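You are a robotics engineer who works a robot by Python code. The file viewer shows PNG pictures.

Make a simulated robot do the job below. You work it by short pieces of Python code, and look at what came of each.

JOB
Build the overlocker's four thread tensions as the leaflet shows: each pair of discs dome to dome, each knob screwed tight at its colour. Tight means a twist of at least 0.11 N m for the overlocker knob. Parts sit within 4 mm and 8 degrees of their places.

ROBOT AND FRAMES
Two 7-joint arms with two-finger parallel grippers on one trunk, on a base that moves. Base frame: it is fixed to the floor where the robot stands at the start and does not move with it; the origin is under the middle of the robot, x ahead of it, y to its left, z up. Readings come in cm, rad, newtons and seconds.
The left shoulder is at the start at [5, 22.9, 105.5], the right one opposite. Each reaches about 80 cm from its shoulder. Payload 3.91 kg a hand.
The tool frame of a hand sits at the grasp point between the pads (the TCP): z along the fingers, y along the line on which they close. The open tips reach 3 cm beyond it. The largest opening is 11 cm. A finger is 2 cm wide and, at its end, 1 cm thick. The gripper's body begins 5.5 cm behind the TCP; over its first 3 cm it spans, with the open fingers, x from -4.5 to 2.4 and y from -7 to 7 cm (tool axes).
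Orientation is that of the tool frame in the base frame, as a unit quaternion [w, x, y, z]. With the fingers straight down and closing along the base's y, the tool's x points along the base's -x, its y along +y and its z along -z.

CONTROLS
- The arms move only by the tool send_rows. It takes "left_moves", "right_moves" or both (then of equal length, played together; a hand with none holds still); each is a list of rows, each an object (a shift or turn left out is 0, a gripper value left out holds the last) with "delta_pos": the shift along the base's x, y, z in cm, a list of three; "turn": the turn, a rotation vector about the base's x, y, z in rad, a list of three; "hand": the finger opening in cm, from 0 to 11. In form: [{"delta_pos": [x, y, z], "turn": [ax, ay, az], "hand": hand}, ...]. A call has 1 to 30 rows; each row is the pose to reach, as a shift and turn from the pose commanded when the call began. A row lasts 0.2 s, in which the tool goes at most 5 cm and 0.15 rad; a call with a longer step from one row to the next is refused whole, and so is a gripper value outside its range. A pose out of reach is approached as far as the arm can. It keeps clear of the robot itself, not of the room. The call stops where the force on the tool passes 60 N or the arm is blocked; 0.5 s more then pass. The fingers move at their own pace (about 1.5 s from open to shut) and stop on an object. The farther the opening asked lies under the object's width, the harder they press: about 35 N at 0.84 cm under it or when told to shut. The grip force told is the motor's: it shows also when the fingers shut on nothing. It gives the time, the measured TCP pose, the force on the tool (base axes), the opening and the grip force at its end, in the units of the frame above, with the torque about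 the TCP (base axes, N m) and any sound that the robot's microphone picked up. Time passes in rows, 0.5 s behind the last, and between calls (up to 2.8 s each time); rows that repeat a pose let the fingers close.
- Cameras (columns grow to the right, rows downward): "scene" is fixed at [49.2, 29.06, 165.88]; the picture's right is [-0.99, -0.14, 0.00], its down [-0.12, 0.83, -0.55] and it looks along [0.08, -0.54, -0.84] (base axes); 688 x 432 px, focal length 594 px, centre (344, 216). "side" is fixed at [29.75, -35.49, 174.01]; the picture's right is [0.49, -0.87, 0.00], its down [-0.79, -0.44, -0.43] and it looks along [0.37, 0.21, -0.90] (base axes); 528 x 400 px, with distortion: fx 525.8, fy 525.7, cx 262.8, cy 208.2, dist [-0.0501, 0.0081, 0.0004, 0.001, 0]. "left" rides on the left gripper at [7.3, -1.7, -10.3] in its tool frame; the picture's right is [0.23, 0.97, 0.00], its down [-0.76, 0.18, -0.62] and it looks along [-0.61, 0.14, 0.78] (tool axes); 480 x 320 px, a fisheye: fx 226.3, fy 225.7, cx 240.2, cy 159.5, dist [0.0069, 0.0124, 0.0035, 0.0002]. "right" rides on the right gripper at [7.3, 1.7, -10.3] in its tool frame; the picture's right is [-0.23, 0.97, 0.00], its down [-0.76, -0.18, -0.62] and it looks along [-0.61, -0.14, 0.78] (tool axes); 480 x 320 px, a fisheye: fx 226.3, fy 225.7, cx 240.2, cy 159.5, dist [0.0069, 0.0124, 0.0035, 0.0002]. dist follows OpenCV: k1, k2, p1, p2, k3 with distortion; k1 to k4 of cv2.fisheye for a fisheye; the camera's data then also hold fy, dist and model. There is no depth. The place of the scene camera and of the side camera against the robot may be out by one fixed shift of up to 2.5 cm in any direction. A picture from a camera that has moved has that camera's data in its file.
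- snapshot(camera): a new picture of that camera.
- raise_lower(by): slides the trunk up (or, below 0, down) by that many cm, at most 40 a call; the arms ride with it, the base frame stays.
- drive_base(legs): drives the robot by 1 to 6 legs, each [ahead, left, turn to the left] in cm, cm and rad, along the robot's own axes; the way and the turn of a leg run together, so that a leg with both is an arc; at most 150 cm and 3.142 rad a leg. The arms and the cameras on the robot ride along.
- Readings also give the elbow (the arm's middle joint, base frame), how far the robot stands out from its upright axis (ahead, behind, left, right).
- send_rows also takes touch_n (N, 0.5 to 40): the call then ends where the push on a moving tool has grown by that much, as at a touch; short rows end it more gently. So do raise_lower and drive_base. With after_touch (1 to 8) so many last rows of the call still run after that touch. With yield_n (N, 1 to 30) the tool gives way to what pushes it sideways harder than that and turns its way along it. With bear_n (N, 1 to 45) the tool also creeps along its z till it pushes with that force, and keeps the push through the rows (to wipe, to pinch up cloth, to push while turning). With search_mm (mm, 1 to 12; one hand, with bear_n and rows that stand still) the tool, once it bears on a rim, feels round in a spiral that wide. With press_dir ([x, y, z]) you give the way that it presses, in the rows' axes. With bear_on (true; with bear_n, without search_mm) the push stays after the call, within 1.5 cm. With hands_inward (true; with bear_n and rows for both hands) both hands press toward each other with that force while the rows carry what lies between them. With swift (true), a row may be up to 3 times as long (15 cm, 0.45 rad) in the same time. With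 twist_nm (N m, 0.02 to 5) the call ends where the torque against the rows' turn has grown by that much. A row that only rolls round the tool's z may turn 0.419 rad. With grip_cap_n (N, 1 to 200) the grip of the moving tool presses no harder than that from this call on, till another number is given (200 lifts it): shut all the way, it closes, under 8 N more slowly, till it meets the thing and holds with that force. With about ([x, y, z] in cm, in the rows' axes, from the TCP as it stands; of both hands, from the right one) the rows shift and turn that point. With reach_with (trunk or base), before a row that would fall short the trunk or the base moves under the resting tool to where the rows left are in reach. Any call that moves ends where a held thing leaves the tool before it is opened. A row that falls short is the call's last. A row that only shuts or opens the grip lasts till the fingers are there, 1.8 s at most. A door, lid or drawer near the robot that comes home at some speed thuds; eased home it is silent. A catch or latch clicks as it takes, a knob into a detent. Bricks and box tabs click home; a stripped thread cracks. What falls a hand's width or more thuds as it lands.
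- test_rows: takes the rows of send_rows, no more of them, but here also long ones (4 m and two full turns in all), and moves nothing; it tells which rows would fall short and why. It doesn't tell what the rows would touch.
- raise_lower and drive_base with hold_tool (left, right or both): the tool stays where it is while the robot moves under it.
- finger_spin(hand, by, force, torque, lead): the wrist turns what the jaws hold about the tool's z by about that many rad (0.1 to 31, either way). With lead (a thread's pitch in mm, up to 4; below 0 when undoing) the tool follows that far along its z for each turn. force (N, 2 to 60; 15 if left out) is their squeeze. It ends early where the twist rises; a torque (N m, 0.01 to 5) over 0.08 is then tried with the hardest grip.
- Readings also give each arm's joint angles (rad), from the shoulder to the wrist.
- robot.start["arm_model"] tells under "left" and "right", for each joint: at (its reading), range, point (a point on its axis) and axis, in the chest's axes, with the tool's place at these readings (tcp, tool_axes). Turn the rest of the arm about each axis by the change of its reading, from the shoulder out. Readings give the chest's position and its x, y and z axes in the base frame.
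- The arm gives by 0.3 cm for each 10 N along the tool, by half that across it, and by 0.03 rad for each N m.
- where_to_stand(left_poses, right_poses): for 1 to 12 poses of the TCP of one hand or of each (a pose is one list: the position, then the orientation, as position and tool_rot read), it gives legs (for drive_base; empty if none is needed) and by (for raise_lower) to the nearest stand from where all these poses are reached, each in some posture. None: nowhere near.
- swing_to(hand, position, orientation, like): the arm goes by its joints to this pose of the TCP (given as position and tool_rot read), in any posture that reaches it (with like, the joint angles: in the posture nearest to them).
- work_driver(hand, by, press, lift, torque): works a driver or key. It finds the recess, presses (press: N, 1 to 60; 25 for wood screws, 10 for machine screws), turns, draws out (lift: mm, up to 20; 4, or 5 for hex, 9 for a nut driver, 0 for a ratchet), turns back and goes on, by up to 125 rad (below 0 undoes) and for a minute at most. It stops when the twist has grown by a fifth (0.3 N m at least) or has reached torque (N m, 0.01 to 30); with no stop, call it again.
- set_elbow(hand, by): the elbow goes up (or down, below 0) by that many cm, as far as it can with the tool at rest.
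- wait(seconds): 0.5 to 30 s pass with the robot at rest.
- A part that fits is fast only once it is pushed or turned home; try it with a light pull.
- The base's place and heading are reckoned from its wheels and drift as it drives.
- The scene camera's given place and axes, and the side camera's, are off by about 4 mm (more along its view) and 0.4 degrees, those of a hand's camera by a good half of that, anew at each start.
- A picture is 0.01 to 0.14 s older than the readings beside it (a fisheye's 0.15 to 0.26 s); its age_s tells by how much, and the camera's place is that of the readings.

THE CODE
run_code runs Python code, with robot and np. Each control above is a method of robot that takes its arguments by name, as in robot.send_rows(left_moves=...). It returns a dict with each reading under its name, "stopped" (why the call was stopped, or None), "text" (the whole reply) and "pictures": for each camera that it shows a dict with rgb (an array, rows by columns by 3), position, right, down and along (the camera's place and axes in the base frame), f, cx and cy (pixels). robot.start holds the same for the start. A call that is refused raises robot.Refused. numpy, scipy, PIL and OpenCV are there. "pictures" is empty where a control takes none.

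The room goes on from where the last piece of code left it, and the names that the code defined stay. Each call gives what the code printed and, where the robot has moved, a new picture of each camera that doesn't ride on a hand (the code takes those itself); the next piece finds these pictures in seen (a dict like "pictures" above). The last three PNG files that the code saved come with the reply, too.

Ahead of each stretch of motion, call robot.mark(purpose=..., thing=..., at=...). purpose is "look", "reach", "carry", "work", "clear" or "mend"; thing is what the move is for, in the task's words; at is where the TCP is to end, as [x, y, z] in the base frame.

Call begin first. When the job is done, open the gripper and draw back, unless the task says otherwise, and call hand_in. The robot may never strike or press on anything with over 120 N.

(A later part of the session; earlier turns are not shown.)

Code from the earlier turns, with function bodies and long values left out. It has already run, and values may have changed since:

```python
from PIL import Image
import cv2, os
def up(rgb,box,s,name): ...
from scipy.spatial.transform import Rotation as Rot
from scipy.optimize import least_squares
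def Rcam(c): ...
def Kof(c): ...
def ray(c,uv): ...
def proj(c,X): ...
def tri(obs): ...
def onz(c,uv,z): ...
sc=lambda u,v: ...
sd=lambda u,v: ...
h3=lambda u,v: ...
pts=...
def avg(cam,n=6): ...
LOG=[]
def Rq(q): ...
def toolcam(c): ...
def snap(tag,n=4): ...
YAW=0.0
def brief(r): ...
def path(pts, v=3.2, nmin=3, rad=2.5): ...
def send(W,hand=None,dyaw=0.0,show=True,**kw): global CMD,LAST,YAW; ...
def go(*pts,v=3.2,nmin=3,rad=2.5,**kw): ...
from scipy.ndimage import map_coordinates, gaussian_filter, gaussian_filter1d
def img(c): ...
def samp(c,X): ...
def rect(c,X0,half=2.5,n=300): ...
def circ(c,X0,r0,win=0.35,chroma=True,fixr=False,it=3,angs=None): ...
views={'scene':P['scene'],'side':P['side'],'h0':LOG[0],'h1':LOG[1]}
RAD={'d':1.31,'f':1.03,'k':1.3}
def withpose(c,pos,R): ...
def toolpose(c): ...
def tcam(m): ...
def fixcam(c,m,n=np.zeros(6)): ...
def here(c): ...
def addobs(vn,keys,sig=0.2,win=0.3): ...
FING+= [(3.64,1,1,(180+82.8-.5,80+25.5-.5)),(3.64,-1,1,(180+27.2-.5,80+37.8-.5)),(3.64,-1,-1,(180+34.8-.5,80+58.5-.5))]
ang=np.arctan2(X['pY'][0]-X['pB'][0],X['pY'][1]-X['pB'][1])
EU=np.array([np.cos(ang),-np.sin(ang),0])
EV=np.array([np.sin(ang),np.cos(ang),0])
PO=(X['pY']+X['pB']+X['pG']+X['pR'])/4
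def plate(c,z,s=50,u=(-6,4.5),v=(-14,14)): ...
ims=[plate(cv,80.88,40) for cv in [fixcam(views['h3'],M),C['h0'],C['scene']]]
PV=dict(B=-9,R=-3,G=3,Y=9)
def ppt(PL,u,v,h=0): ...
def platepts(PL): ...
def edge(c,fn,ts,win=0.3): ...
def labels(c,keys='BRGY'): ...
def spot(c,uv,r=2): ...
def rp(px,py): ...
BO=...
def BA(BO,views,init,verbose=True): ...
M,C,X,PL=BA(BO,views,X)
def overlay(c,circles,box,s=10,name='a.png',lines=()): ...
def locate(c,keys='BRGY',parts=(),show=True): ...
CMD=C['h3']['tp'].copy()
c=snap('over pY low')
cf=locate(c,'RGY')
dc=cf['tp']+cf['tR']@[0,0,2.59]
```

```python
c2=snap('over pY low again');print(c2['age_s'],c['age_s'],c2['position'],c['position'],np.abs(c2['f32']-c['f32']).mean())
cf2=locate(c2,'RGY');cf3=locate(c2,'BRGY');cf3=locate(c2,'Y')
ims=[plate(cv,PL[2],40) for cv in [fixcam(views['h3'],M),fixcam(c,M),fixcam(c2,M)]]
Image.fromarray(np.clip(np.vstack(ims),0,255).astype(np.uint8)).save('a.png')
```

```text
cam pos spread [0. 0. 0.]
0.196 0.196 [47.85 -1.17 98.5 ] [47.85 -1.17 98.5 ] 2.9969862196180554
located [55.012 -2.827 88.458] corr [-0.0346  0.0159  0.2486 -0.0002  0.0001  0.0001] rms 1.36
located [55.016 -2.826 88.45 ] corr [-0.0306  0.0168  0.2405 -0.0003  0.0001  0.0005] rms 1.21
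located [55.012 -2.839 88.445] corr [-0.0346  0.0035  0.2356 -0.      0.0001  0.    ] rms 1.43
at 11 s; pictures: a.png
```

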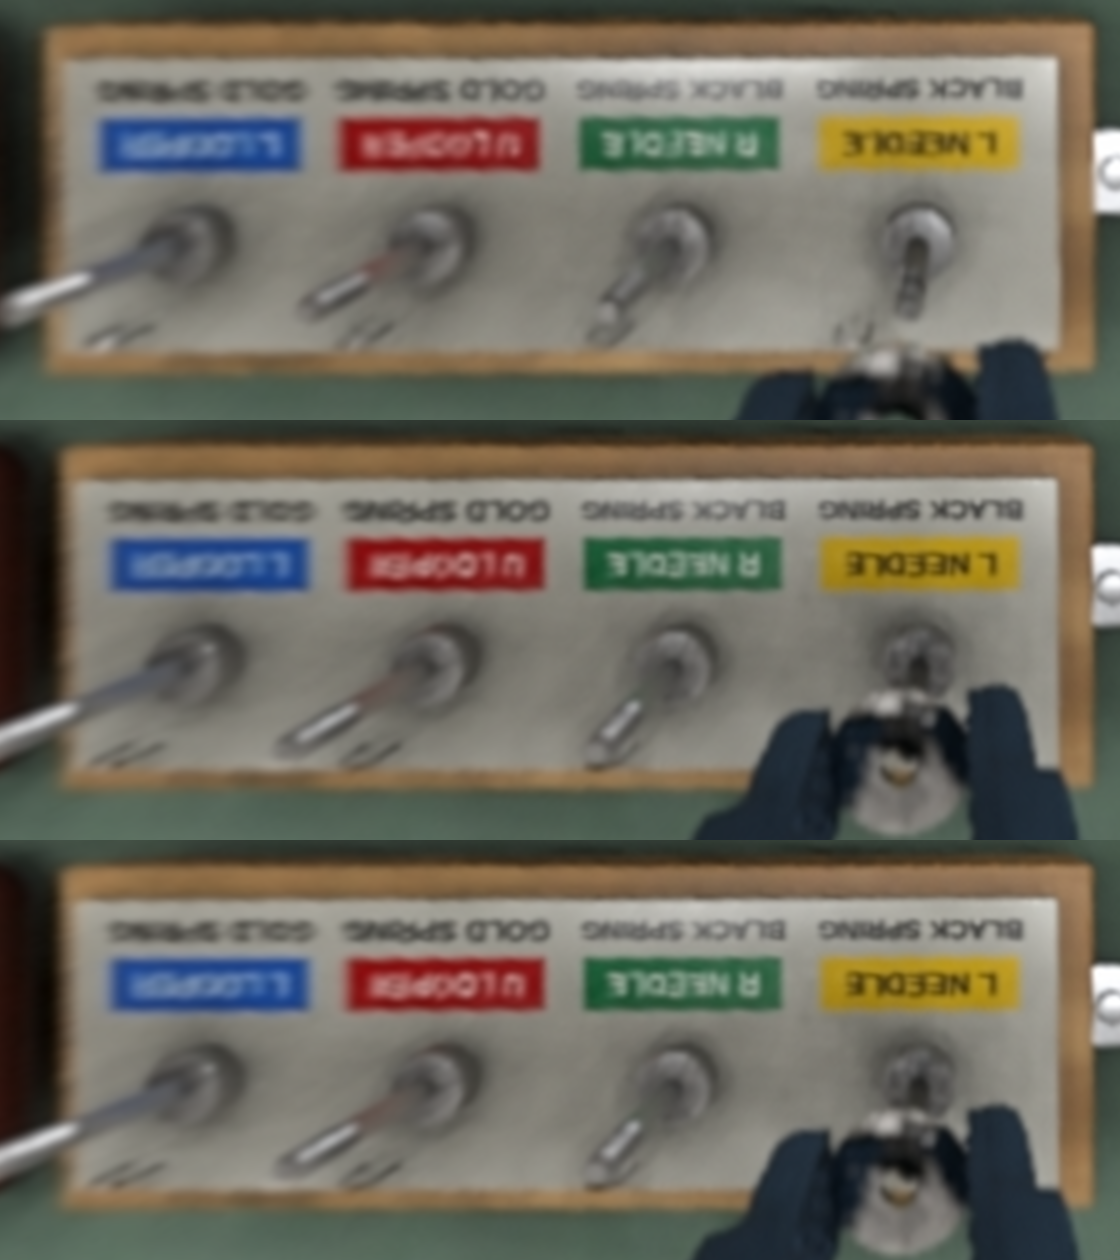

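```python
LAST=robot.wait(seconds=0.5);brief(LAST)
c=snap('over pY rest');views['h4']=c;cf=locate(c,'BRGY')
dc=cf['tp']+cf['tR']@[0,0,2.59]
overlay(cf,[(X['pY'],0.9,(255,0,0)),(X['pY'],0.3,(255,0,0)),(X['tY'],0.3,(255,0,0)),(dc,1.3,(0,255,255)),(dc+[0,0,.3],.35,(255,255,0)),(dc+[0,0,-.1],.35,(255,0,255))],(205,68,270,150),14);
```

```text
t 11.4 stop None p [55.01, -2.83, 88.22] q [-0.002, -0.001, 1.0, -0.001] F [0.2, -0.4, 0.3] T [0.03, -0.01, -0.01] w 2.55 g 12.4 j [1.592, 0.557, -1.531, 2.096, -1.527, 1.607, -1.604] chest 105.54
    ['right_mean force: [-0.15, 0.24, 0.08]']
cam pos spread [0. 0. 0.]
located [55.006 -2.829 88.304] corr [-0.0461  0.0163  0.064  -0.0002  0.0001  0.0003] rms 1.02
at 11 s; pictures: scene, side, a.png
```

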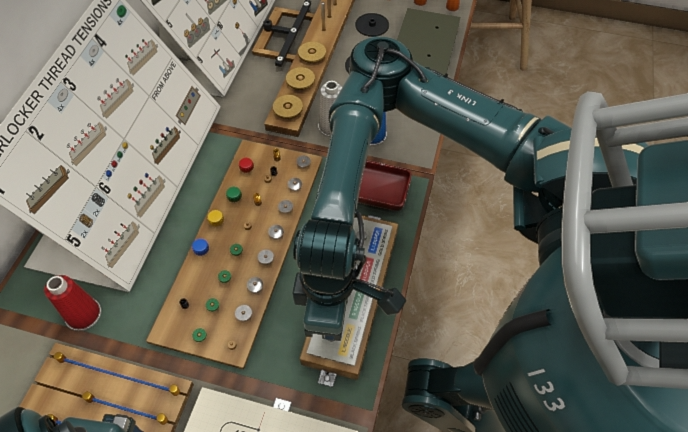

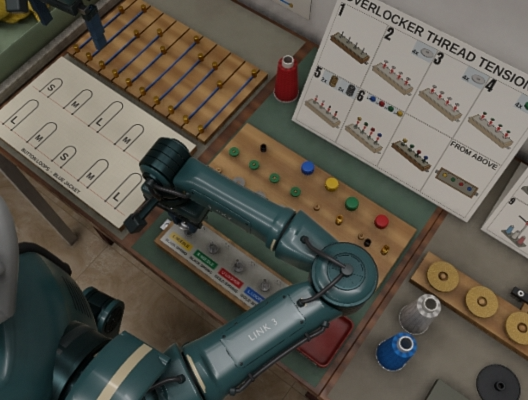

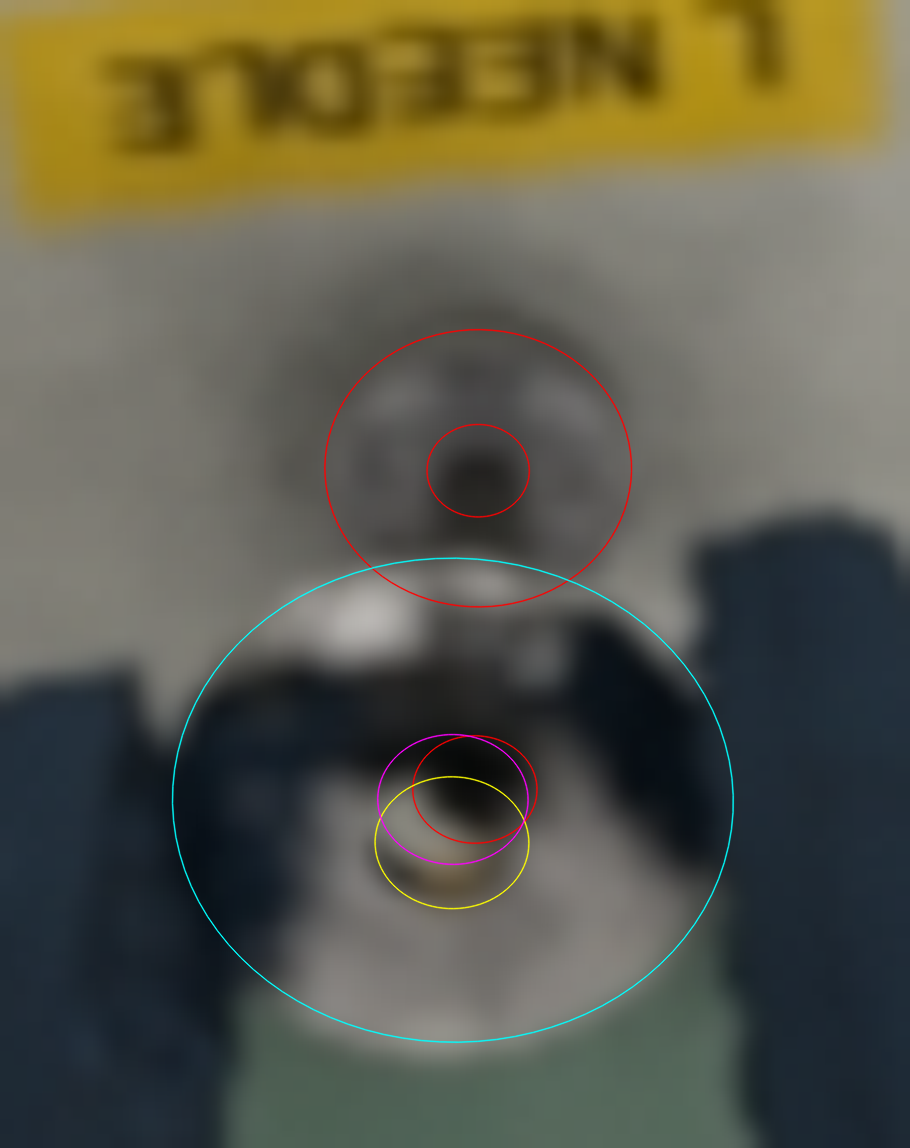

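```python
views['h1']['lag']=np.array([-.065,-.07,.085]);views['h2']['lag']=np.array([0,0,.09]);views['h3']['lag']=np.array([.11,.02,0.005])
def fixcam(c,m,n=np.zeros(6)):
    p,Rt=toolpose(c)
    if c.get('rd'): p=(p+np.array(c['rd']['right_position']))/2
    Rt=Rot.from_rotvec(n[3:]).as_matrix()@Rt;p=p+n[:3]+c.get('lag',0);t=tcam(m)
    d=withpose(c,p+Rt@t['position'],Rcam(t)@Rt.T);d['tp']=p;d['tR']=Rt;return d
BO=[o for o in BO if not(o[0]=='h3' and o[1] in('tG','tR'))]
for k,uv in cf['ob'].items(): BO.append(('h4',k,uv,0.25))
M,C,X,PL=BA(BO,views,X)
cf=C['h4'];print(cf['tp'],X['tY']-cf['tp'])
print('d0 rel grip',X['d0']-fixcam(LOG[3],M)['tp'])
for zt in (2.5,2.6,2.7):
    dc=cf['tp']+cf['tR']@[0,0,zt]
    print(zt,circ(cf,dc,1.31,win=0.25,fixr=True,angs=np.r_[-50:51:4])[0]-cf['tp'], onz(cf,(205+447/14-.5,68+820/14-.5),dc[2]+.1)-cf['tp'])
```

```text
mount [-0.1144  0.1612  0.1059 -0.0025 -0.004  -0.0008] +- [0.048 0.029 0.107 0.001 0.003 0.002] finger 0.88 2.97 rms 0.65
PL [ 54.168 -11.715  80.894   0.127  -2.361   0.67    2.511   0.393   4.23 ] [0.048 0.031 0.117 0.002 0.018 0.004 0.005 0.061 0.051]
{'bd0': [83.57, 1.01, 78.45], 'bd1': [67.75, 3.13, 78.68], 'bd2': [62.59, -38.35, 78.47], 'bd3': [78.22, -40.37, 78.62], 'd0': [70.25, -0.0, 79.48], 'd1': [69.57, -5.14, 79.68], 'd2': [68.93, -10.3, 79.48], 'd3': [68.25, -15.43, 79.69], 'd4': [67.59, -20.59, 79.49], 'd5': [66.94, -25.74, 79.69], 'd6': [66.29, -30.9, 79.48], 'd7': [65.63, -36.04, 79.69], 'f0': [75.36, -0.66, 79.73], 'f1': [74.71, -5.81, 79.73], 'f2': [74.06, -10.95, 79.72], 'f3': [73.41, -16.11, 79.73], 'pl0': [58.57, 0.29, 80.79], 'pl1': [51.31, 1.21, 80.86], 'pl2': [48.21, -23.5, 80.9], 'pl3': [55.42, -24.41, 80.8], 'pB': [53.03, -20.64, 81.29], 'tB': [53.03, -20.64, 85.12], 'pR': [53.79, -14.69, 81.29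], 'tR': [53.79, -14.69, 85.12], 'pG': [54.55, -8.74, 81.29], 'tG': [54.55, -8.74, 85.12], 'pY': [55.31, -2.79, 81.29], 'tY': [55.31, -2.79, 85.12]}
h0 [ 56.71 -14.3  103.36] [-0.04 -0.01 -0.06]
h1 [69.62 -0.49 86.89] [ 0.2   0.06 -0.05]
h2 [70.1  -0.03 82.21] [-0.01 -0.04 -0.  ]
h3 [55.48 -2.67 91.6 ] [-0.01 -0.    0.05]
h4 [55.07 -2.84 88.3 ] [0.01 0.01 0.06]
[55.06614499 -2.83671755 88.29544197] [ 0.24220444  0.04937739 -3.17155125]
d0 rel grip [-0.01436255 -0.08155062 -2.52946878]
2.5 [-0.00182852 -0.08841295 -2.49999551] [-0.06486953 -0.00997349 -2.39999551]
2.6 [ 0.06695887 -0.10365509 -2.59999533] [-0.00862149 -0.02472214 -2.49999533]
2.7 [ 0.13520743 -0.11764281 -2.69999515] [ 0.04762655 -0.03947079 -2.59999515]
at 11 s; pictures: none, as the robot has not moved
```

```python
def path(pts,v=3.2,nmin=3,rad=2.5,rest=True):
    pts=[np.array(p,float) for p in pts]; Q=[pts[0]]
    for a,b,c_ in zip(pts[:-2],pts[1:-1],pts[2:]):
        r1=min(rad,np.linalg.norm(b-a)/2);r2=min(rad,np.linalg.norm(c_-b)/2)
        p0=b+(a-b)/np.linalg.norm(a-b)*r1;p2=b+(c_-b)/np.linalg.norm(c_-b)*r2
        for t in np.linspace(0,1,12): Q.append((1-t)**2*p0+2*t*(1-t)*b+t*t*p2)
    Q.append(pts[-1]);Q=np.array(Q);s=np.r_[0,np.cumsum(np.linalg.norm(np.diff(Q,axis=0),axis=1)+1e-9)]
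    n=max(nmin,int(np.ceil(s[-1]*1.9/v)));t=np.arange(1,n+1)/n
    u=(10*t**3-20*t**4+15*t**5-4*t**6) if False else (10*t**3-15*t**4+6*t**5)
    return np.array([np.interp(u*s[-1],s,Q[:,i]) for i in range(3)]).T
def go(*pts,v=3.8,nmin=5,rad=2.5,**kw): return send(path([CMD]+list(pts),v,nmin,rad),**kw)
CMD=cf['tp'].copy()
xy=[55.28,-2.755]
W=np.array([xy+[z] for z in [88.2,88.05,87.85,87.65,87.45,87.2,86.8,86.3,85.8,85.3,84.85,84.45,84.2,84.08,84.05]])
r=send(W,touch_n=3)
c=snap('d0 on');cf=locate(c,'BRGY')
dc=cf['tp']+cf['tR']@[0,0,2.59]
overlay(cf,[(X['tY'],0.3,(255,0,0)),(dc,1.3,(0,255,255))],(195,78,280,160),12);
```

```text
t 14.9 stop stopped in row 15 (right hand): the force on the tool changed by as much as was asked; the commanded pose now lies on the row's line, as far along as the tool got p [55.39, -2.73, 84.39] q [-0.001, -0.001, 1.0, -0.001] F [-0.7, 0.1, 1.3] T [0.03, -0.03, 0.0] w 2.55 g 12.3 j [1.518, 0.555, -1.59, 2.084, -1.63, 1.553, -1.613] chest 105.54
    ["right joints allow a turn about the tool's z of: [4.538, -1.396]", "stopped in row 15 (right hand): the force on the tool changed by as much as was asked; the commanded pose now lies on the row's line, as far along as the tool got"]
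   cmd [55.39 -2.73 84.39] err [0. 0. 0.]
cam pos spread [0. 0. 0.]
located [55.36  -2.768 84.335] corr [-0.0045  0.0396  0.0205 -0.     -0.0001  0.0003] rms 0.69
at 15 s; pictures: scene, side, a.png
```

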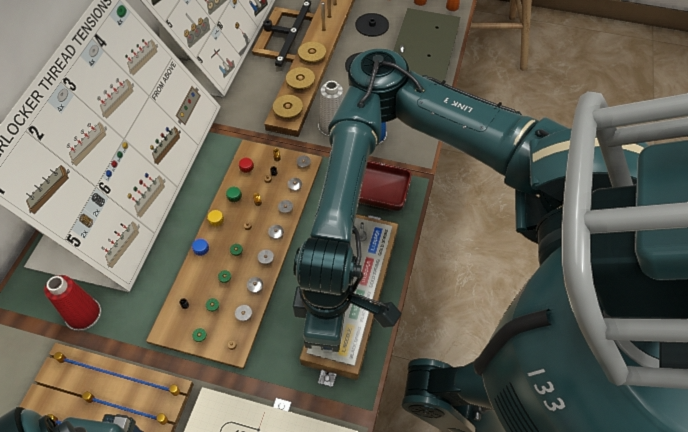

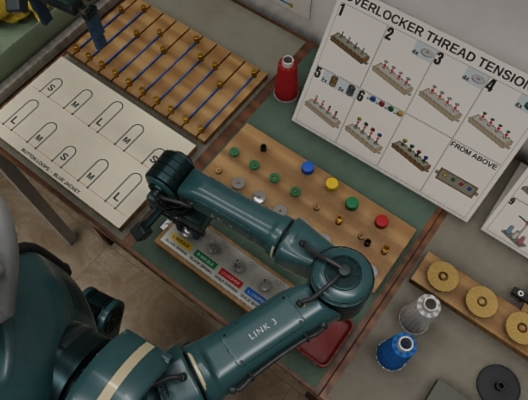

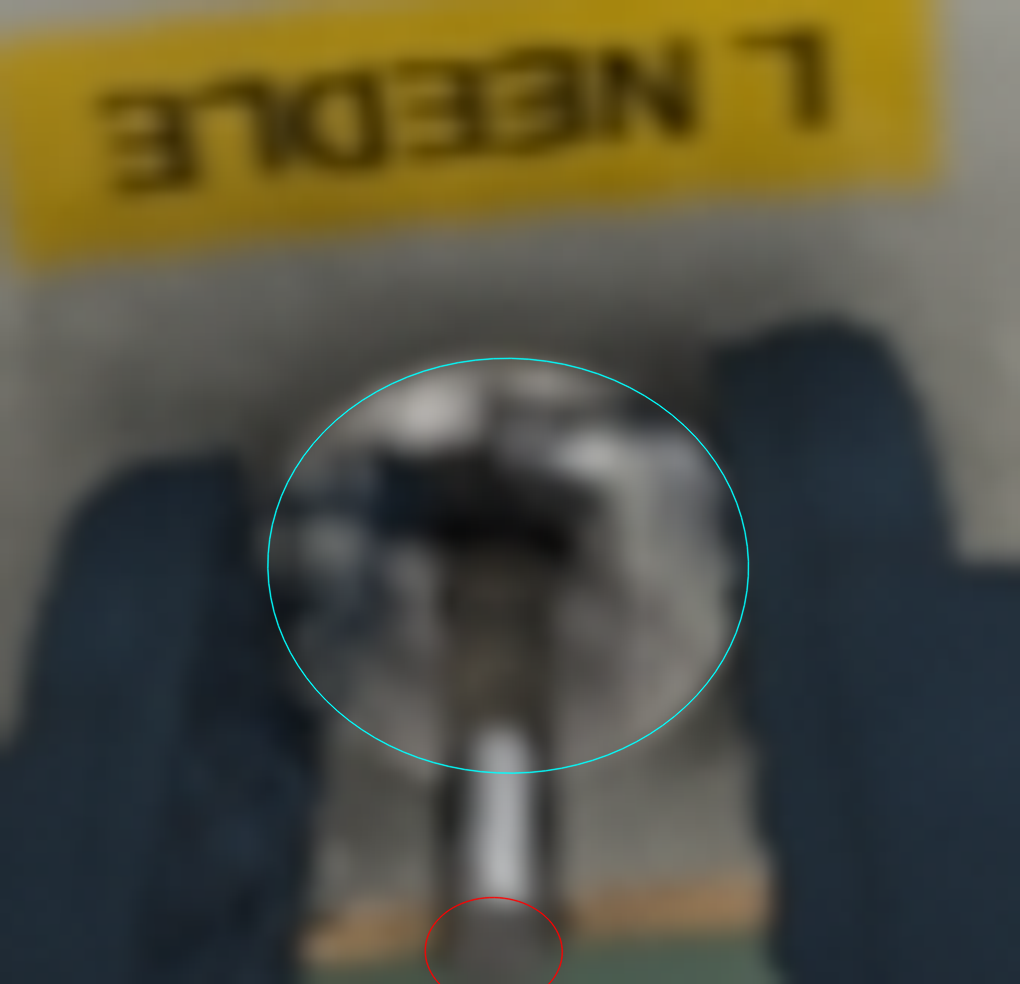

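```python
cA=c;cfA=cf
robot.mark(purpose='clear',thing='lower disc (dome up)',at=[55.36,-2.77,89.5])
send([CMD,CMD,CMD],hand=3.6)
c=snap('d0 released');cf=locate(c,'BRGY')
def show2(cfs,box,s=10,circles=(),name='a.png'):
    Image.fromarray(np.hstack([overlay(x,circles,box,s,None) for x in cfs])).save(name)
show2([cfA,cf],(200,85,275,175),10)
print(circ(cfA,[55.31,-2.79,81.75],1.31,win=0.25,fixr=True,chroma=False,angs=np.r_[-50:51:4,130:231:4])[0],circ(cf,[55.31,-2.79,81.75],1.31,win=0.35,fixr=True,chroma=False)[0])
```

```text
t 15.8 stop None p [55.16, -2.73, 84.27] q [-0.001, -0.001, 1.0, -0.001] F [0.5, 0.5, -0.6] T [-0.03, 0.0, -0.04] w 3.64 g 0.0 j [1.518, 0.555, -1.59, 2.089, -1.63, 1.553, -1.609] chest 105.54
    ['right_mean force: [0.18, -0.18, 0.41]', "right joints allow a turn about the tool's z of: [4.538, -1.396]"]
   cmd [55.39 -2.73 84.39] err [-0.23  0.   -0.12]
cam pos spread [0. 0. 0.]
located [55.257 -2.777 84.328] corr [ 0.0868 -0.04    0.0418  0.0001 -0.0001  0.0006] rms 0.78
[55.37758226 -2.82735028 81.75      ] [55.27277768 -2.79884833 81.75      ]
at 16 s; pictures: scene, side, a.png
```

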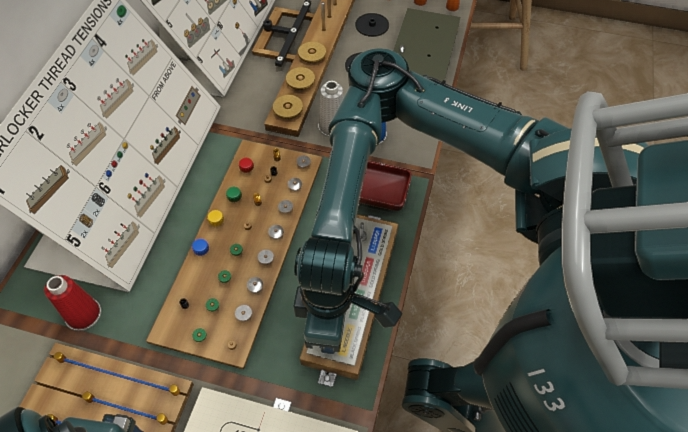

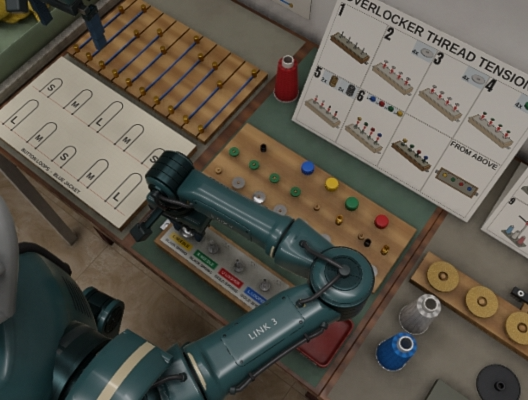

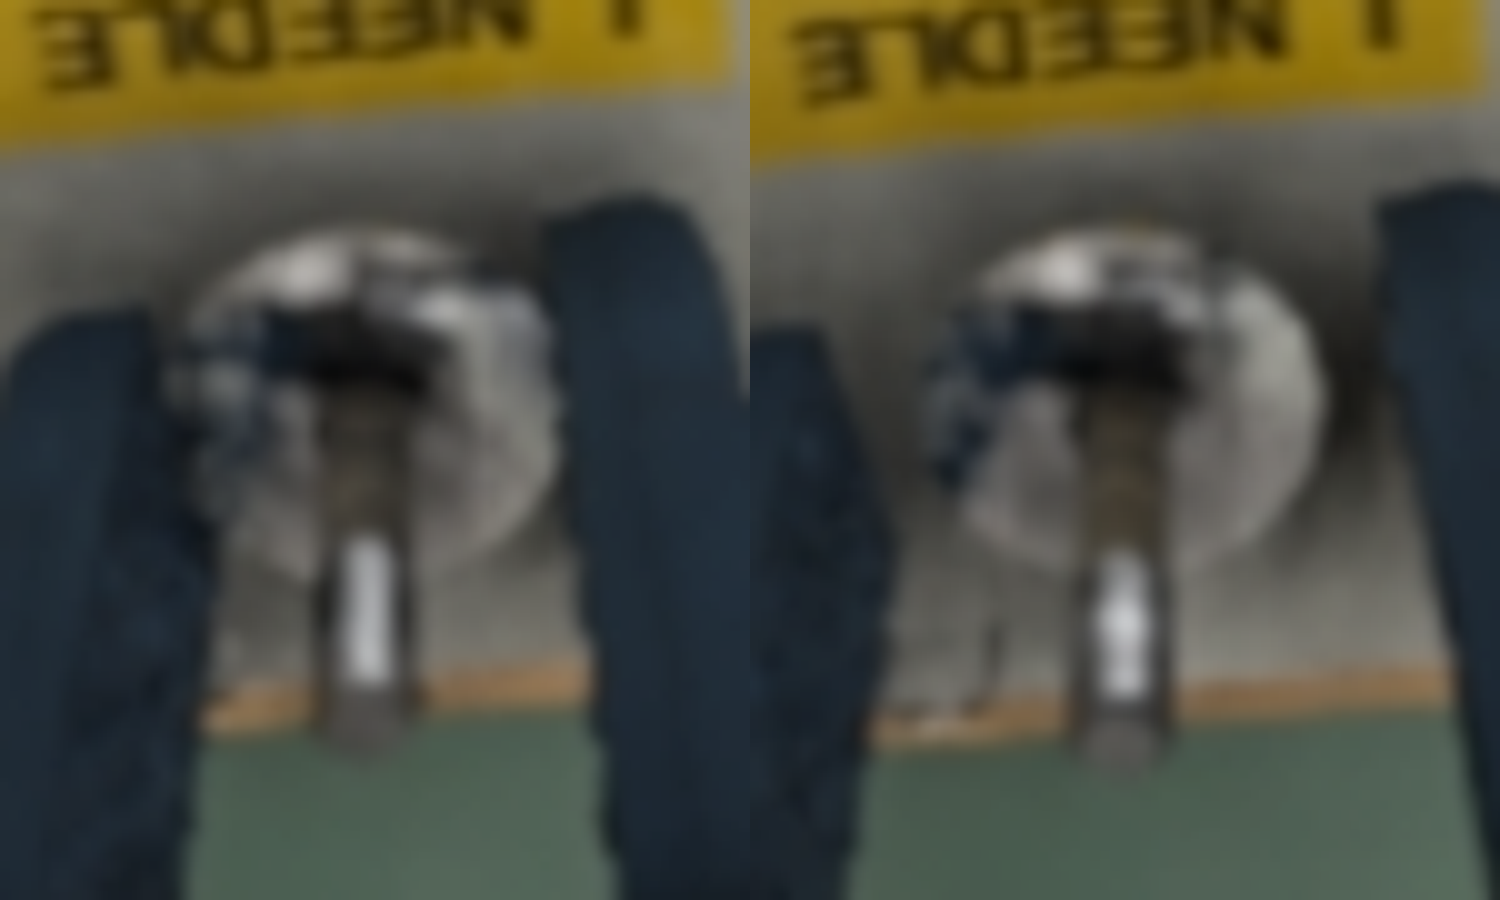

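```python
def send(W,hand=None,dyaw=0.0,show=True,**kw):
    global CMD,LAST,YAW
    rows=[];n=len(W)
    for i,w in enumerate(W):
        row={'delta_pos':[float(x) for x in (w-CMD)]}
        if np.ndim(dyaw): row['turn']=[0,0,float(dyaw[i])]
        elif dyaw: t=(i+1)/n; row['turn']=[0,0,float(dyaw*(3*t*t-2*t**3))]
        h=hand[i] if isinstance(hand,(list,tuple)) else hand
        if h is not None: row['hand']=float(h)
        rows.append(row)
    r=robot.send_rows(right_moves=rows,**kw);LAST=r
    if r['stopped']:
        p=np.array(r['right_position'],float)
        CMD=np.r_[W[-1][:2],p[2]] if np.hypot(*(p[:2]-W[-1][:2]))<0.4 else p
    else: CMD=np.array(W[-1],float); YAW+=dyaw[-1] if np.ndim(dyaw) else dyaw
    if show: brief(r); print('   cmd',CMD.round(2),'err',(np.array(r['right_position'])-CMD).round(2))
    return r
def brief(r):
    print('t',r['t'],'p',r['right_position'],'q',r['right_tool_rot'],'F',r['right_contact_force'],'T',r['right_wrist_torque'],'w',r['right_gripper_width'],'g',r['right_finger_force'],'chest',r['chest position'][2])
    extra=[l for l in r['text'].split('\n') if not l.startswith(('t:','left_','right_position','right_tool_rot','right_contact_force:','right_wrist_torque','right_gripper_width','right_finger_force','right_joint','right_elbow','trunk travel','robot x','stands out','chest ','right joints allow'))]
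    if extra: print('   ',extra)
ZS=89.4
def fetch(tgt,opn,cls,thing,zs=ZS,v=4.2):
    tgt=np.array(tgt,float);robot.mark(purpose='reach',thing=thing,at=[float(x) for x in tgt.round(2)])
    W=path([CMD,[CMD[0],CMD[1],max(zs+1.2,CMD[2]+.1)],[tgt[0],tgt[1],tgt[2]+6],tgt],v,5,2.5)
    H=[opn]*len(W)
    if cls is not None: W=np.vstack([W,[tgt]*4]);H+=[opn,(opn+cls)/2-.1,cls,cls]
    else: W=np.vstack([W,[tgt]]);H+=[opn]
    return send(W,hand=H)
CMD=np.array([55.26,-2.77,84.33])
GZ=2.53
fetch(X['d2']+[0,0,GZ],3.6,2.2,'lower disc (dome up)')
c=snap('grip d2');cg=locate(c,'',['d1','d3','d4','d5','f0','f3'])
def inhand(cf,zt,r_,**kw):
    dc=cf['tp']+cf['tR']@[0,0,zt];Y,_,e,_=circ(cf,dc,r_,win=0.25,fixr=True,angs=np.r_[-56:57:4,124:237:4],**kw);return Y-cf['tp'],round(e,3)
print('rel',X['d2']-cg['tp'],inhand(cg,cg['tp'][2]-X['d2'][2],1.31),inhand(cg,cg['tp'][2]-X['d2'][2],1.31,chroma=False))
overlay(cg,[(X['d2'],1.3,(0,255,255))],(195,88,280,160),10);
```

```text
t 19.7 p [68.96, -10.26, 82.0] q [-0.001, -0.001, 1.0, -0.001] F [-0.2, -0.1, -0.1] T [0.05, 0.03, 0.01] w 2.52 g 13.4 chest 105.54
    ['right_mean force: [0.22, 0.17, 0.31]']
   cmd [ 68.93 -10.3   82.01] err [ 0.03  0.04 -0.01]
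cam pos spread [0. 0. 0.]
located [ 68.835 -10.204  82.052] corr [-0.0056  0.0127 -0.0057  0.0016 -0.0006 -0.0001] rms 3.44
rel [ 0.09091759 -0.09695468 -2.57506784] (array([ 0.11311914, -0.11431461, -2.57506721]), 0.023) (array([ 0.11367766, -0.04553201, -2.57506721]), 0.017)
at 20 s; pictures: scene, side, a.png
```

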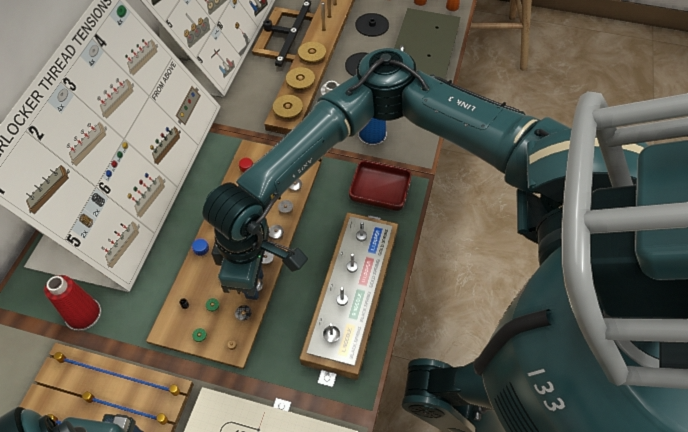

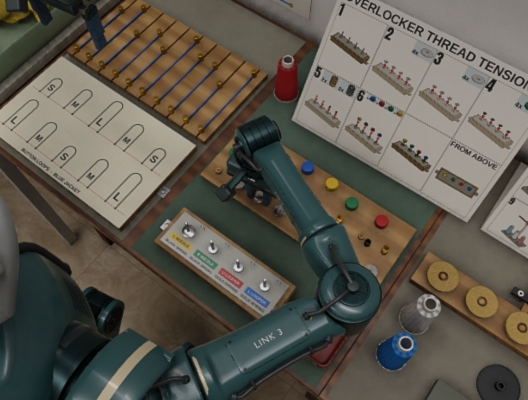

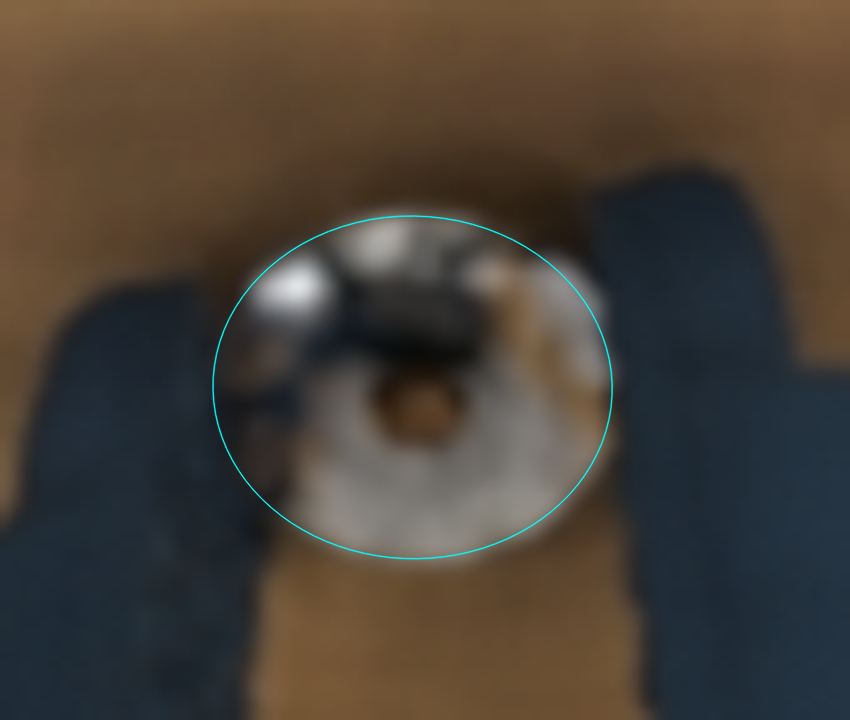

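```python
def carry(k,offs,zh,thing,zend,v=4.2):
    t=np.r_[X['t'+k][:2]-offs,zh];robot.mark(purpose='carry',thing=thing,at=[float(t[0].round(2)),float(t[1].round(2)),zend])
    W=path([CMD,[CMD[0],CMD[1],zh+1.8],[t[0],t[1],zh+1.8],t],v,5,3.0)
    return send(np.vstack([W,[t]]))
def check(k,offs,zt,r_,name='a.png',hole=.35):
    c=snap('over '+k);cf=locate(c,{'Y':'RGY','G':'BRGY','R':'BRGY','B':'BRG'}[k])
    dc=cf['tp']+np.r_[offs,-zt];d=X['t'+k][:2]-dc[:2];print('needed',d.round(3),'gap',round(dc[2]-X['t'+k][2],2),'inhand',inhand(cf,zt,r_),inhand(cf,zt,r_,chroma=False))
    overlay(cf,[(X['t'+k],0.3,(255,0,0)),(X['p'+k]+[0,0,.3],0.3,(255,0,0)),(dc,r_,(0,255,255)),(dc+[0,0,.1],hole,(255,255,0))],(200,75,275,155),11,name)
    return cf,d
OF=np.array([0.10,-0.05])
carry('G',OF,88.3,'lower disc (dome up)',84.4)
cf,d=check('G',OF,2.57,1.31)
```

```text
t 22.6 p [54.48, -8.58, 88.27] q [-0.001, -0.001, 1.0, -0.001] F [-0.7, -0.8, 0.8] T [-0.01, -0.01, 0.01] w 2.52 g 13.3 chest 105.26
   cmd [54.45 -8.69 88.3 ] err [ 0.03  0.11 -0.03]
cam pos spread [0. 0. 0.]
located [54.508 -8.633 88.265] corr [ 0.0484 -0.031  -0.0269 -0.0002 -0.0002 -0.    ] rms 0.72
needed [-0.06  -0.056] gap 0.57 inhand (array([ 0.12232769, -0.0427149 , -2.56999397]), 0.035) (array([ 0.11155967, -0.0451424 , -2.56999397]), 0.017)
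at 23 s; pictures: scene, side, a.png
```

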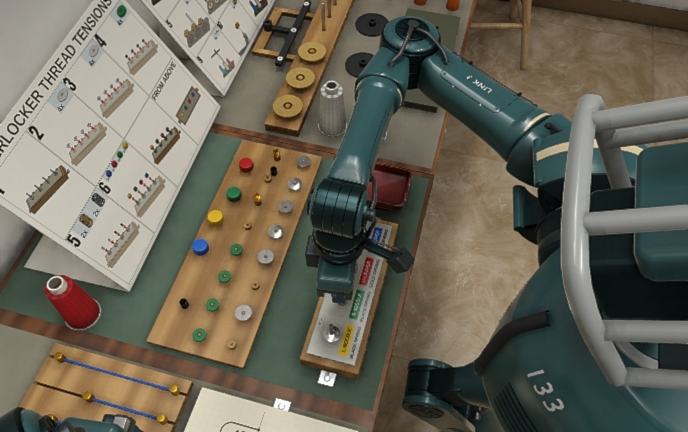

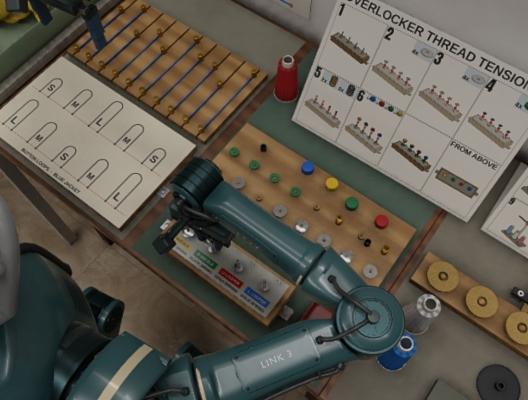

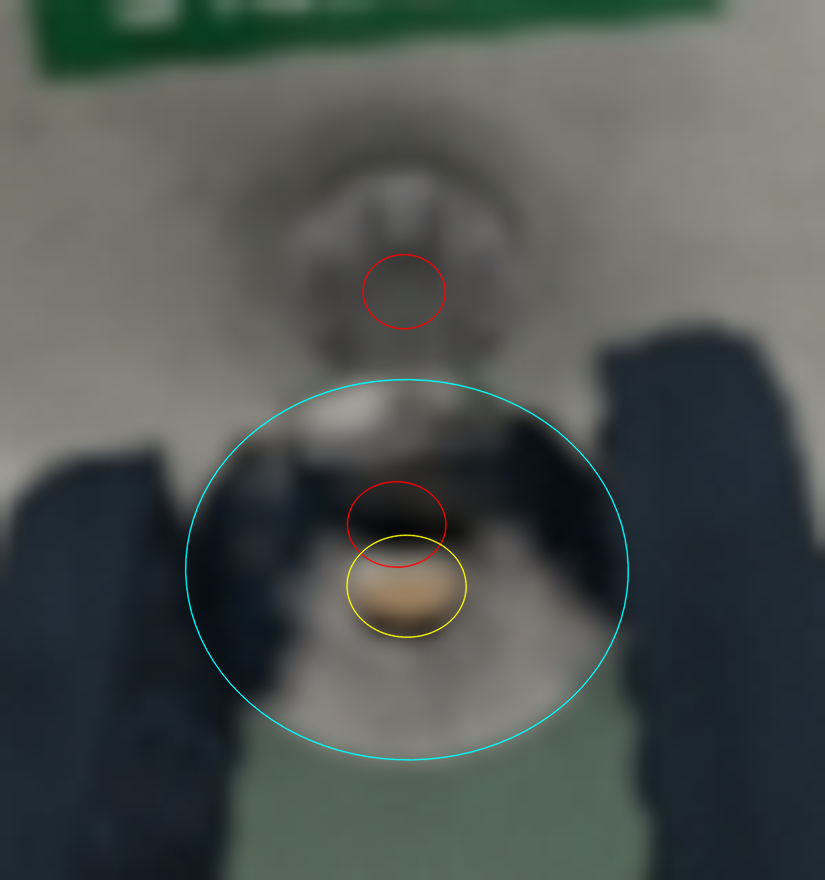

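```python
def thread(cf,d,zend,touch=3,slow=0.9):
    xy=CMD[:2]+d;dz=CMD[2]-cf['tp'][2];z=cf['tp'][2];Z=[z-.08,z-.28]
    while Z[-1]>z-slow: Z.append(Z[-1]-.25)
    while Z[-1]-.5>zend+.25: Z.append(Z[-1]-.5)
    Z=[q for q in Z if q>zend+.1]
    if Z[-1]>zend+.4: Z.append((Z[-1]+zend)/2-.08)
    Z.append(zend)
    return send(np.array([np.r_[xy,q+dz] for q in Z]),touch_n=touch)
def after(k,zt,r_,name='a.png'):
    c=snap('on '+k);cf=locate(c,{'Y':'RGY','G':'BRGY','R':'BRGY','B':'BRG'}[k]);print('tcp-post',(cf['tp']-X['t'+k]).round(2),'inhand',inhand(cf,zt,r_,chroma=False))
    overlay(cf,[(X['t'+k],0.3,(255,0,0))],(200,85,275,175),8,name);return cf
r=thread(cf,d+[-.01,0],84.3)
cf=after('G',2.57,1.31)
```

```text
t 25.4 p [54.36, -8.8, 84.3] q [0.0, -0.001, 1.0, -0.001] F [0.5, 0.5, 1.6] T [-0.01, 0.01, -0.02] w 2.52 g 13.7 chest 105.26
   cmd [54.38 -8.74 84.33] err [-0.02 -0.06 -0.03]
cam pos spread [0. 0. 0.]
located [54.478 -8.748 84.434] corr [ 0.1021  0.0007  0.156   0.0002 -0.0001 -0.0011] rms 0.96
tcp-post [-0.07 -0.01 -0.69] inhand (array([ 0.08632395, -0.04225997, -2.56999465]), 0.027)
at 25 s; pictures: scene, side, a.png
```

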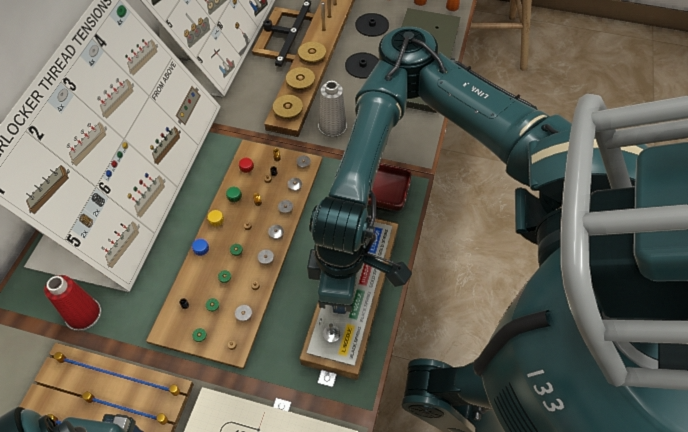

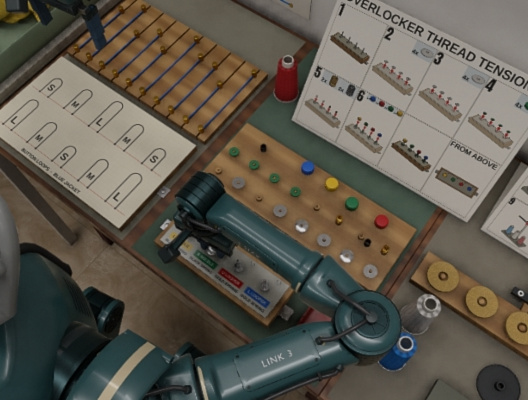

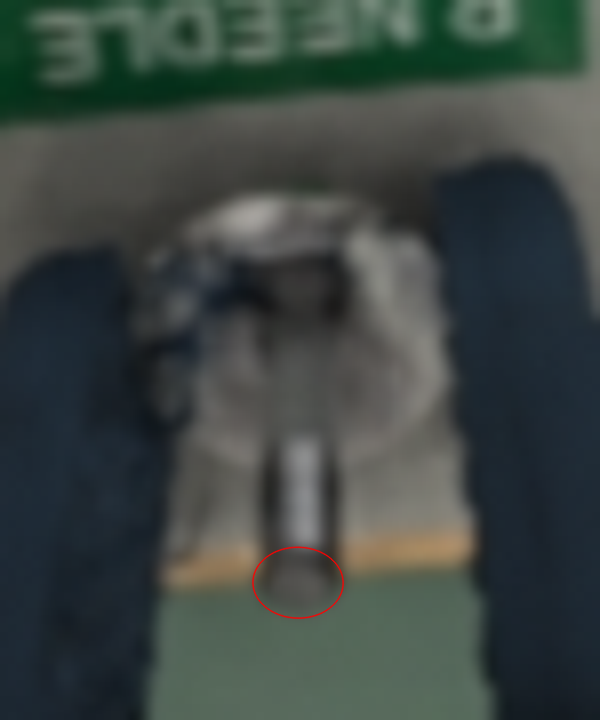

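```python
def release(w,thing):
    robot.mark(purpose='clear',thing=thing,at=[float(x) for x in CMD.round(2)])
    return send([CMD.copy()],hand=w)
def gripcheck(k,r_,wr,name='b.png'):
    w=LAST['right_gripper_width'];assert wr[0]<w<wr[1] and LAST['right_finger_force']>5,(w,LAST['right_finger_force'])
    c=snap('grip '+k);cg=fixcam(c,M);zt=cg['tp'][2]-X[k][2]
    a=inhand(cg,zt,r_);b=inhand(cg,zt,r_,chroma=False);print('rel',(X[k]-cg['tp']).round(2),a,b)
    overlay(cg,[(cg['tp']+b[0],r_,(0,255,255))],(195,88,280,160),8,name)
    return np.array([(a[0][0]+b[0][0])/2,-0.045]),zt
TH='lower disc (dome up)'
release(3.6,TH)
fetch(X['d4']+[0.05,0,GZ],3.6,2.2,TH)
OF,zt=gripcheck('d4',1.31,(2.4,2.65))
carry('R',OF+[.03,.05],88.3,TH,84.4)
cf,d=check('R',OF,zt,1.31)
```

```text
t 25.9 p [54.37, -8.81, 84.3] q [0.0, -0.001, 1.0, -0.001] F [0.2, -0.3, -0.4] T [0.02, 0.03, 0.0] w 3.62 g 0.1 chest 105.25
    ['right_mean force: [0.06, 0.0, 0.23]']
   cmd [54.38 -8.74 84.33] err [-0.01 -0.07 -0.03]
t 29.8 p [67.68, -20.56, 82.04] q [0.0, -0.001, 1.0, 0.0] F [-0.5, 0.5, 0.0] T [0.02, 0.01, 0.03] w 2.5 g 13.8 chest 105.72
    ['right_mean force: [-0.17, 0.02, 0.54]']
   cmd [ 67.64 -20.59  82.02] err [0.04 0.03 0.02]
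cam pos spread [0. 0. 0.]
rel [-0.12 -0.   -2.52] (array([-0.14016807, -0.04614805, -2.52266857]), 0.027) (array([-0.15487633, -0.04844977, -2.52266857]), 0.017)
t 32.4 p [53.91, -14.68, 88.29] q [0.0, -0.001, 1.0, 0.0] F [-0.2, 0.5, -0.4] T [-0.01, 0.0, -0.01] w 2.5 g 13.2 chest 105.84
   cmd [ 53.91 -14.7   88.3 ] err [ 0.    0.02 -0.01]
cam pos spread [0. 0. 0.]
located [ 53.965 -14.618  88.288] corr [ 0.0052  0.0809 -0.0044  0.0001 -0.0001  0.    ] rms 0.6
needed [-0.03  -0.027] gap 0.64 inhand (array([-0.12897373, -0.04600791, -2.52267373]), 0.03) (array([-0.14139108, -0.02276884, -2.52267373]), 0.028)
at 32 s; pictures: scene, side, b.png, a.png
```

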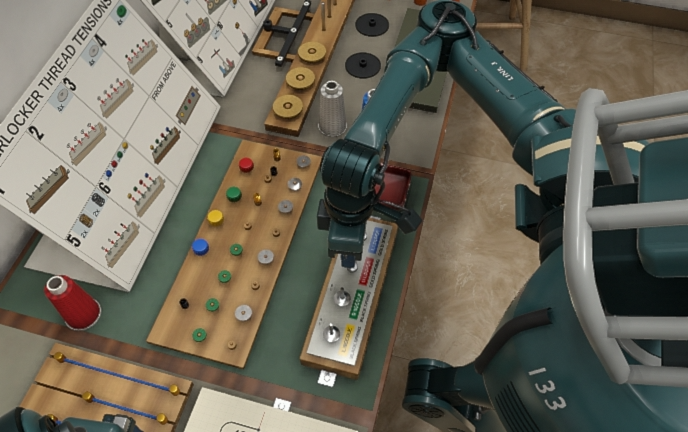

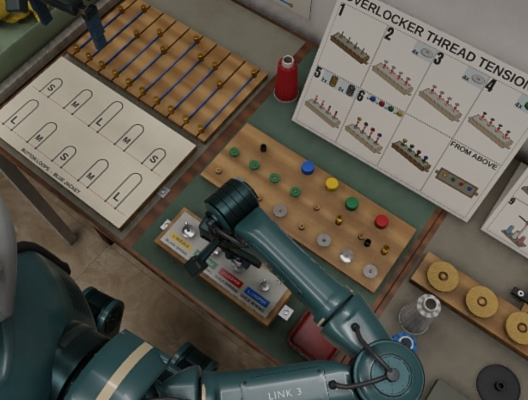

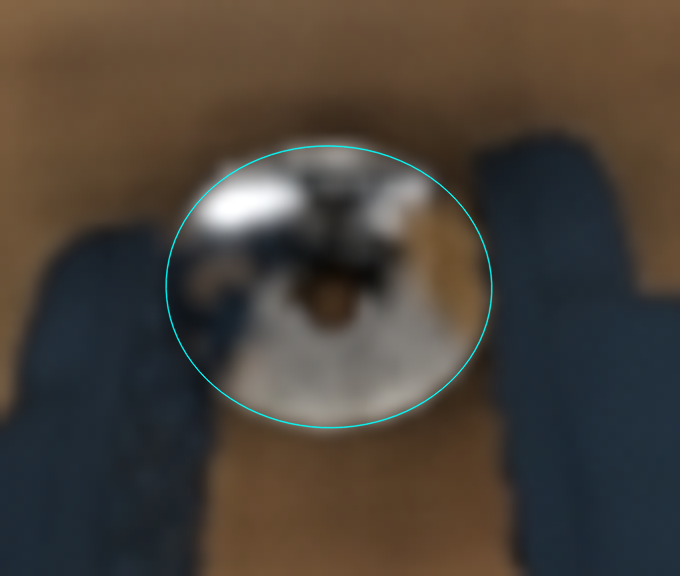

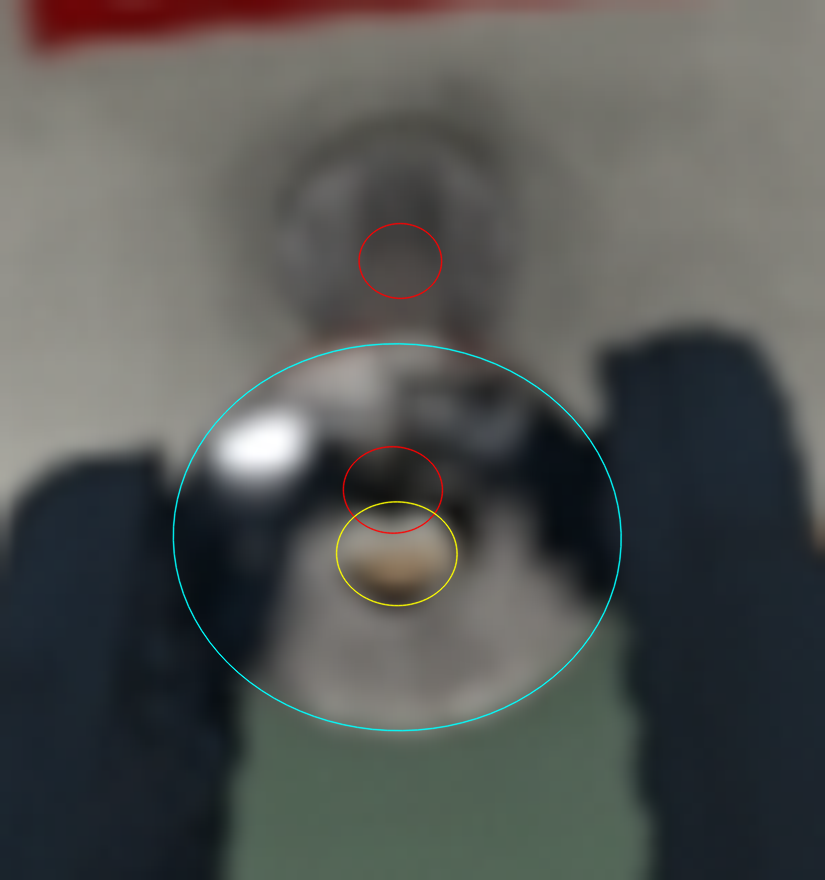

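```python
r=thread(cf,d+[-.01,0],84.3)
cf=after('R',zt,1.31,'c.png')
assert cf['tp'][2]<84.6
release(3.6,TH)
fetch(X['d6']+[0.0,0,GZ],3.6,2.2,TH)
OF,zt=gripcheck('d6',1.31,(2.4,2.65))
carry('B',OF+[.04,.06],88.3,TH,84.4)
cf,d=check('B',OF,zt,1.31)
```

```text
t 35.1 p [53.92, -14.73, 84.31] q [0.0, -0.001, 1.0, 0.0] F [0.4, 0.4, 2.2] T [0.0, -0.02, -0.03] w 2.5 g 13.1 chest 105.85
   cmd [ 53.87 -14.72  84.31] err [ 0.05 -0.01 -0.  ]
cam pos spread [0. 0. 0.]
located [ 53.975 -14.689  84.423] corr [ 0.0381  0.0242  0.1104  0.0001 -0.0001  0.    ] rms 0.74
tcp-post [ 0.19  0.   -0.7 ] inhand (array([-0.16112546, -0.04159413, -2.5226736 ]), 0.027)
t 35.6 p [53.92, -14.73, 84.31] q [0.0, -0.001, 1.0, 0.0] F [0.2, -0.2, -0.3] T [0.02, 0.01, 0.01] w 3.63 g 0.4 chest 105.84
    ['right_mean force: [-0.19, -0.22, 0.5]']
   cmd [ 53.87 -14.72  84.31] err [ 0.05 -0.01 -0.  ]
t 39.8 p [66.3, -31.05, 82.01] q [0.0, -0.001, 1.0, 0.0] F [0.8, -0.9, 2.8] T [-0.02, 0.01, -0.02] w 2.53 g 12.9 chest 105.78
    ['right_mean force: [0.11, 0.01, 2.39]']
   cmd [ 66.29 -30.9   82.01] err [ 0.01 -0.15  0.  ]
cam pos spread [0. 0. 0.]
rel [ 0.01  0.1  -2.52] (array([-0.01653326, -0.0403151 , -2.52328253]), 0.03) (array([-0.03479412, -0.03312976, -2.52328253]), 0.013)
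t 42.6 p [53.0, -20.69, 88.29] q [0.0, -0.001, 1.0, 0.0] F [-0.6, 0.8, -1.0] T [0.0, -0.04, 0.02] w 2.52 g 13.5 chest 106.05
   cmd [ 53.01 -20.66  88.3 ] err [-0.01 -0.03 -0.01]
cam pos spread [0. 0. 0.]
located [ 53.039 -20.683  88.291] corr [ 0.054  -0.0448  0.0251 -0.0001 -0.0001  0.0002] rms 0.71
needed [0.015 0.086] gap 0.64 inhand (array([-0.04291431, -0.03587098, -2.52328029]), 0.035) (array([-0.03604941, -0.03090775, -2.52328029]), 0.018)
at 43 s; pictures: scene, side, c.png, b.png, a.png
```

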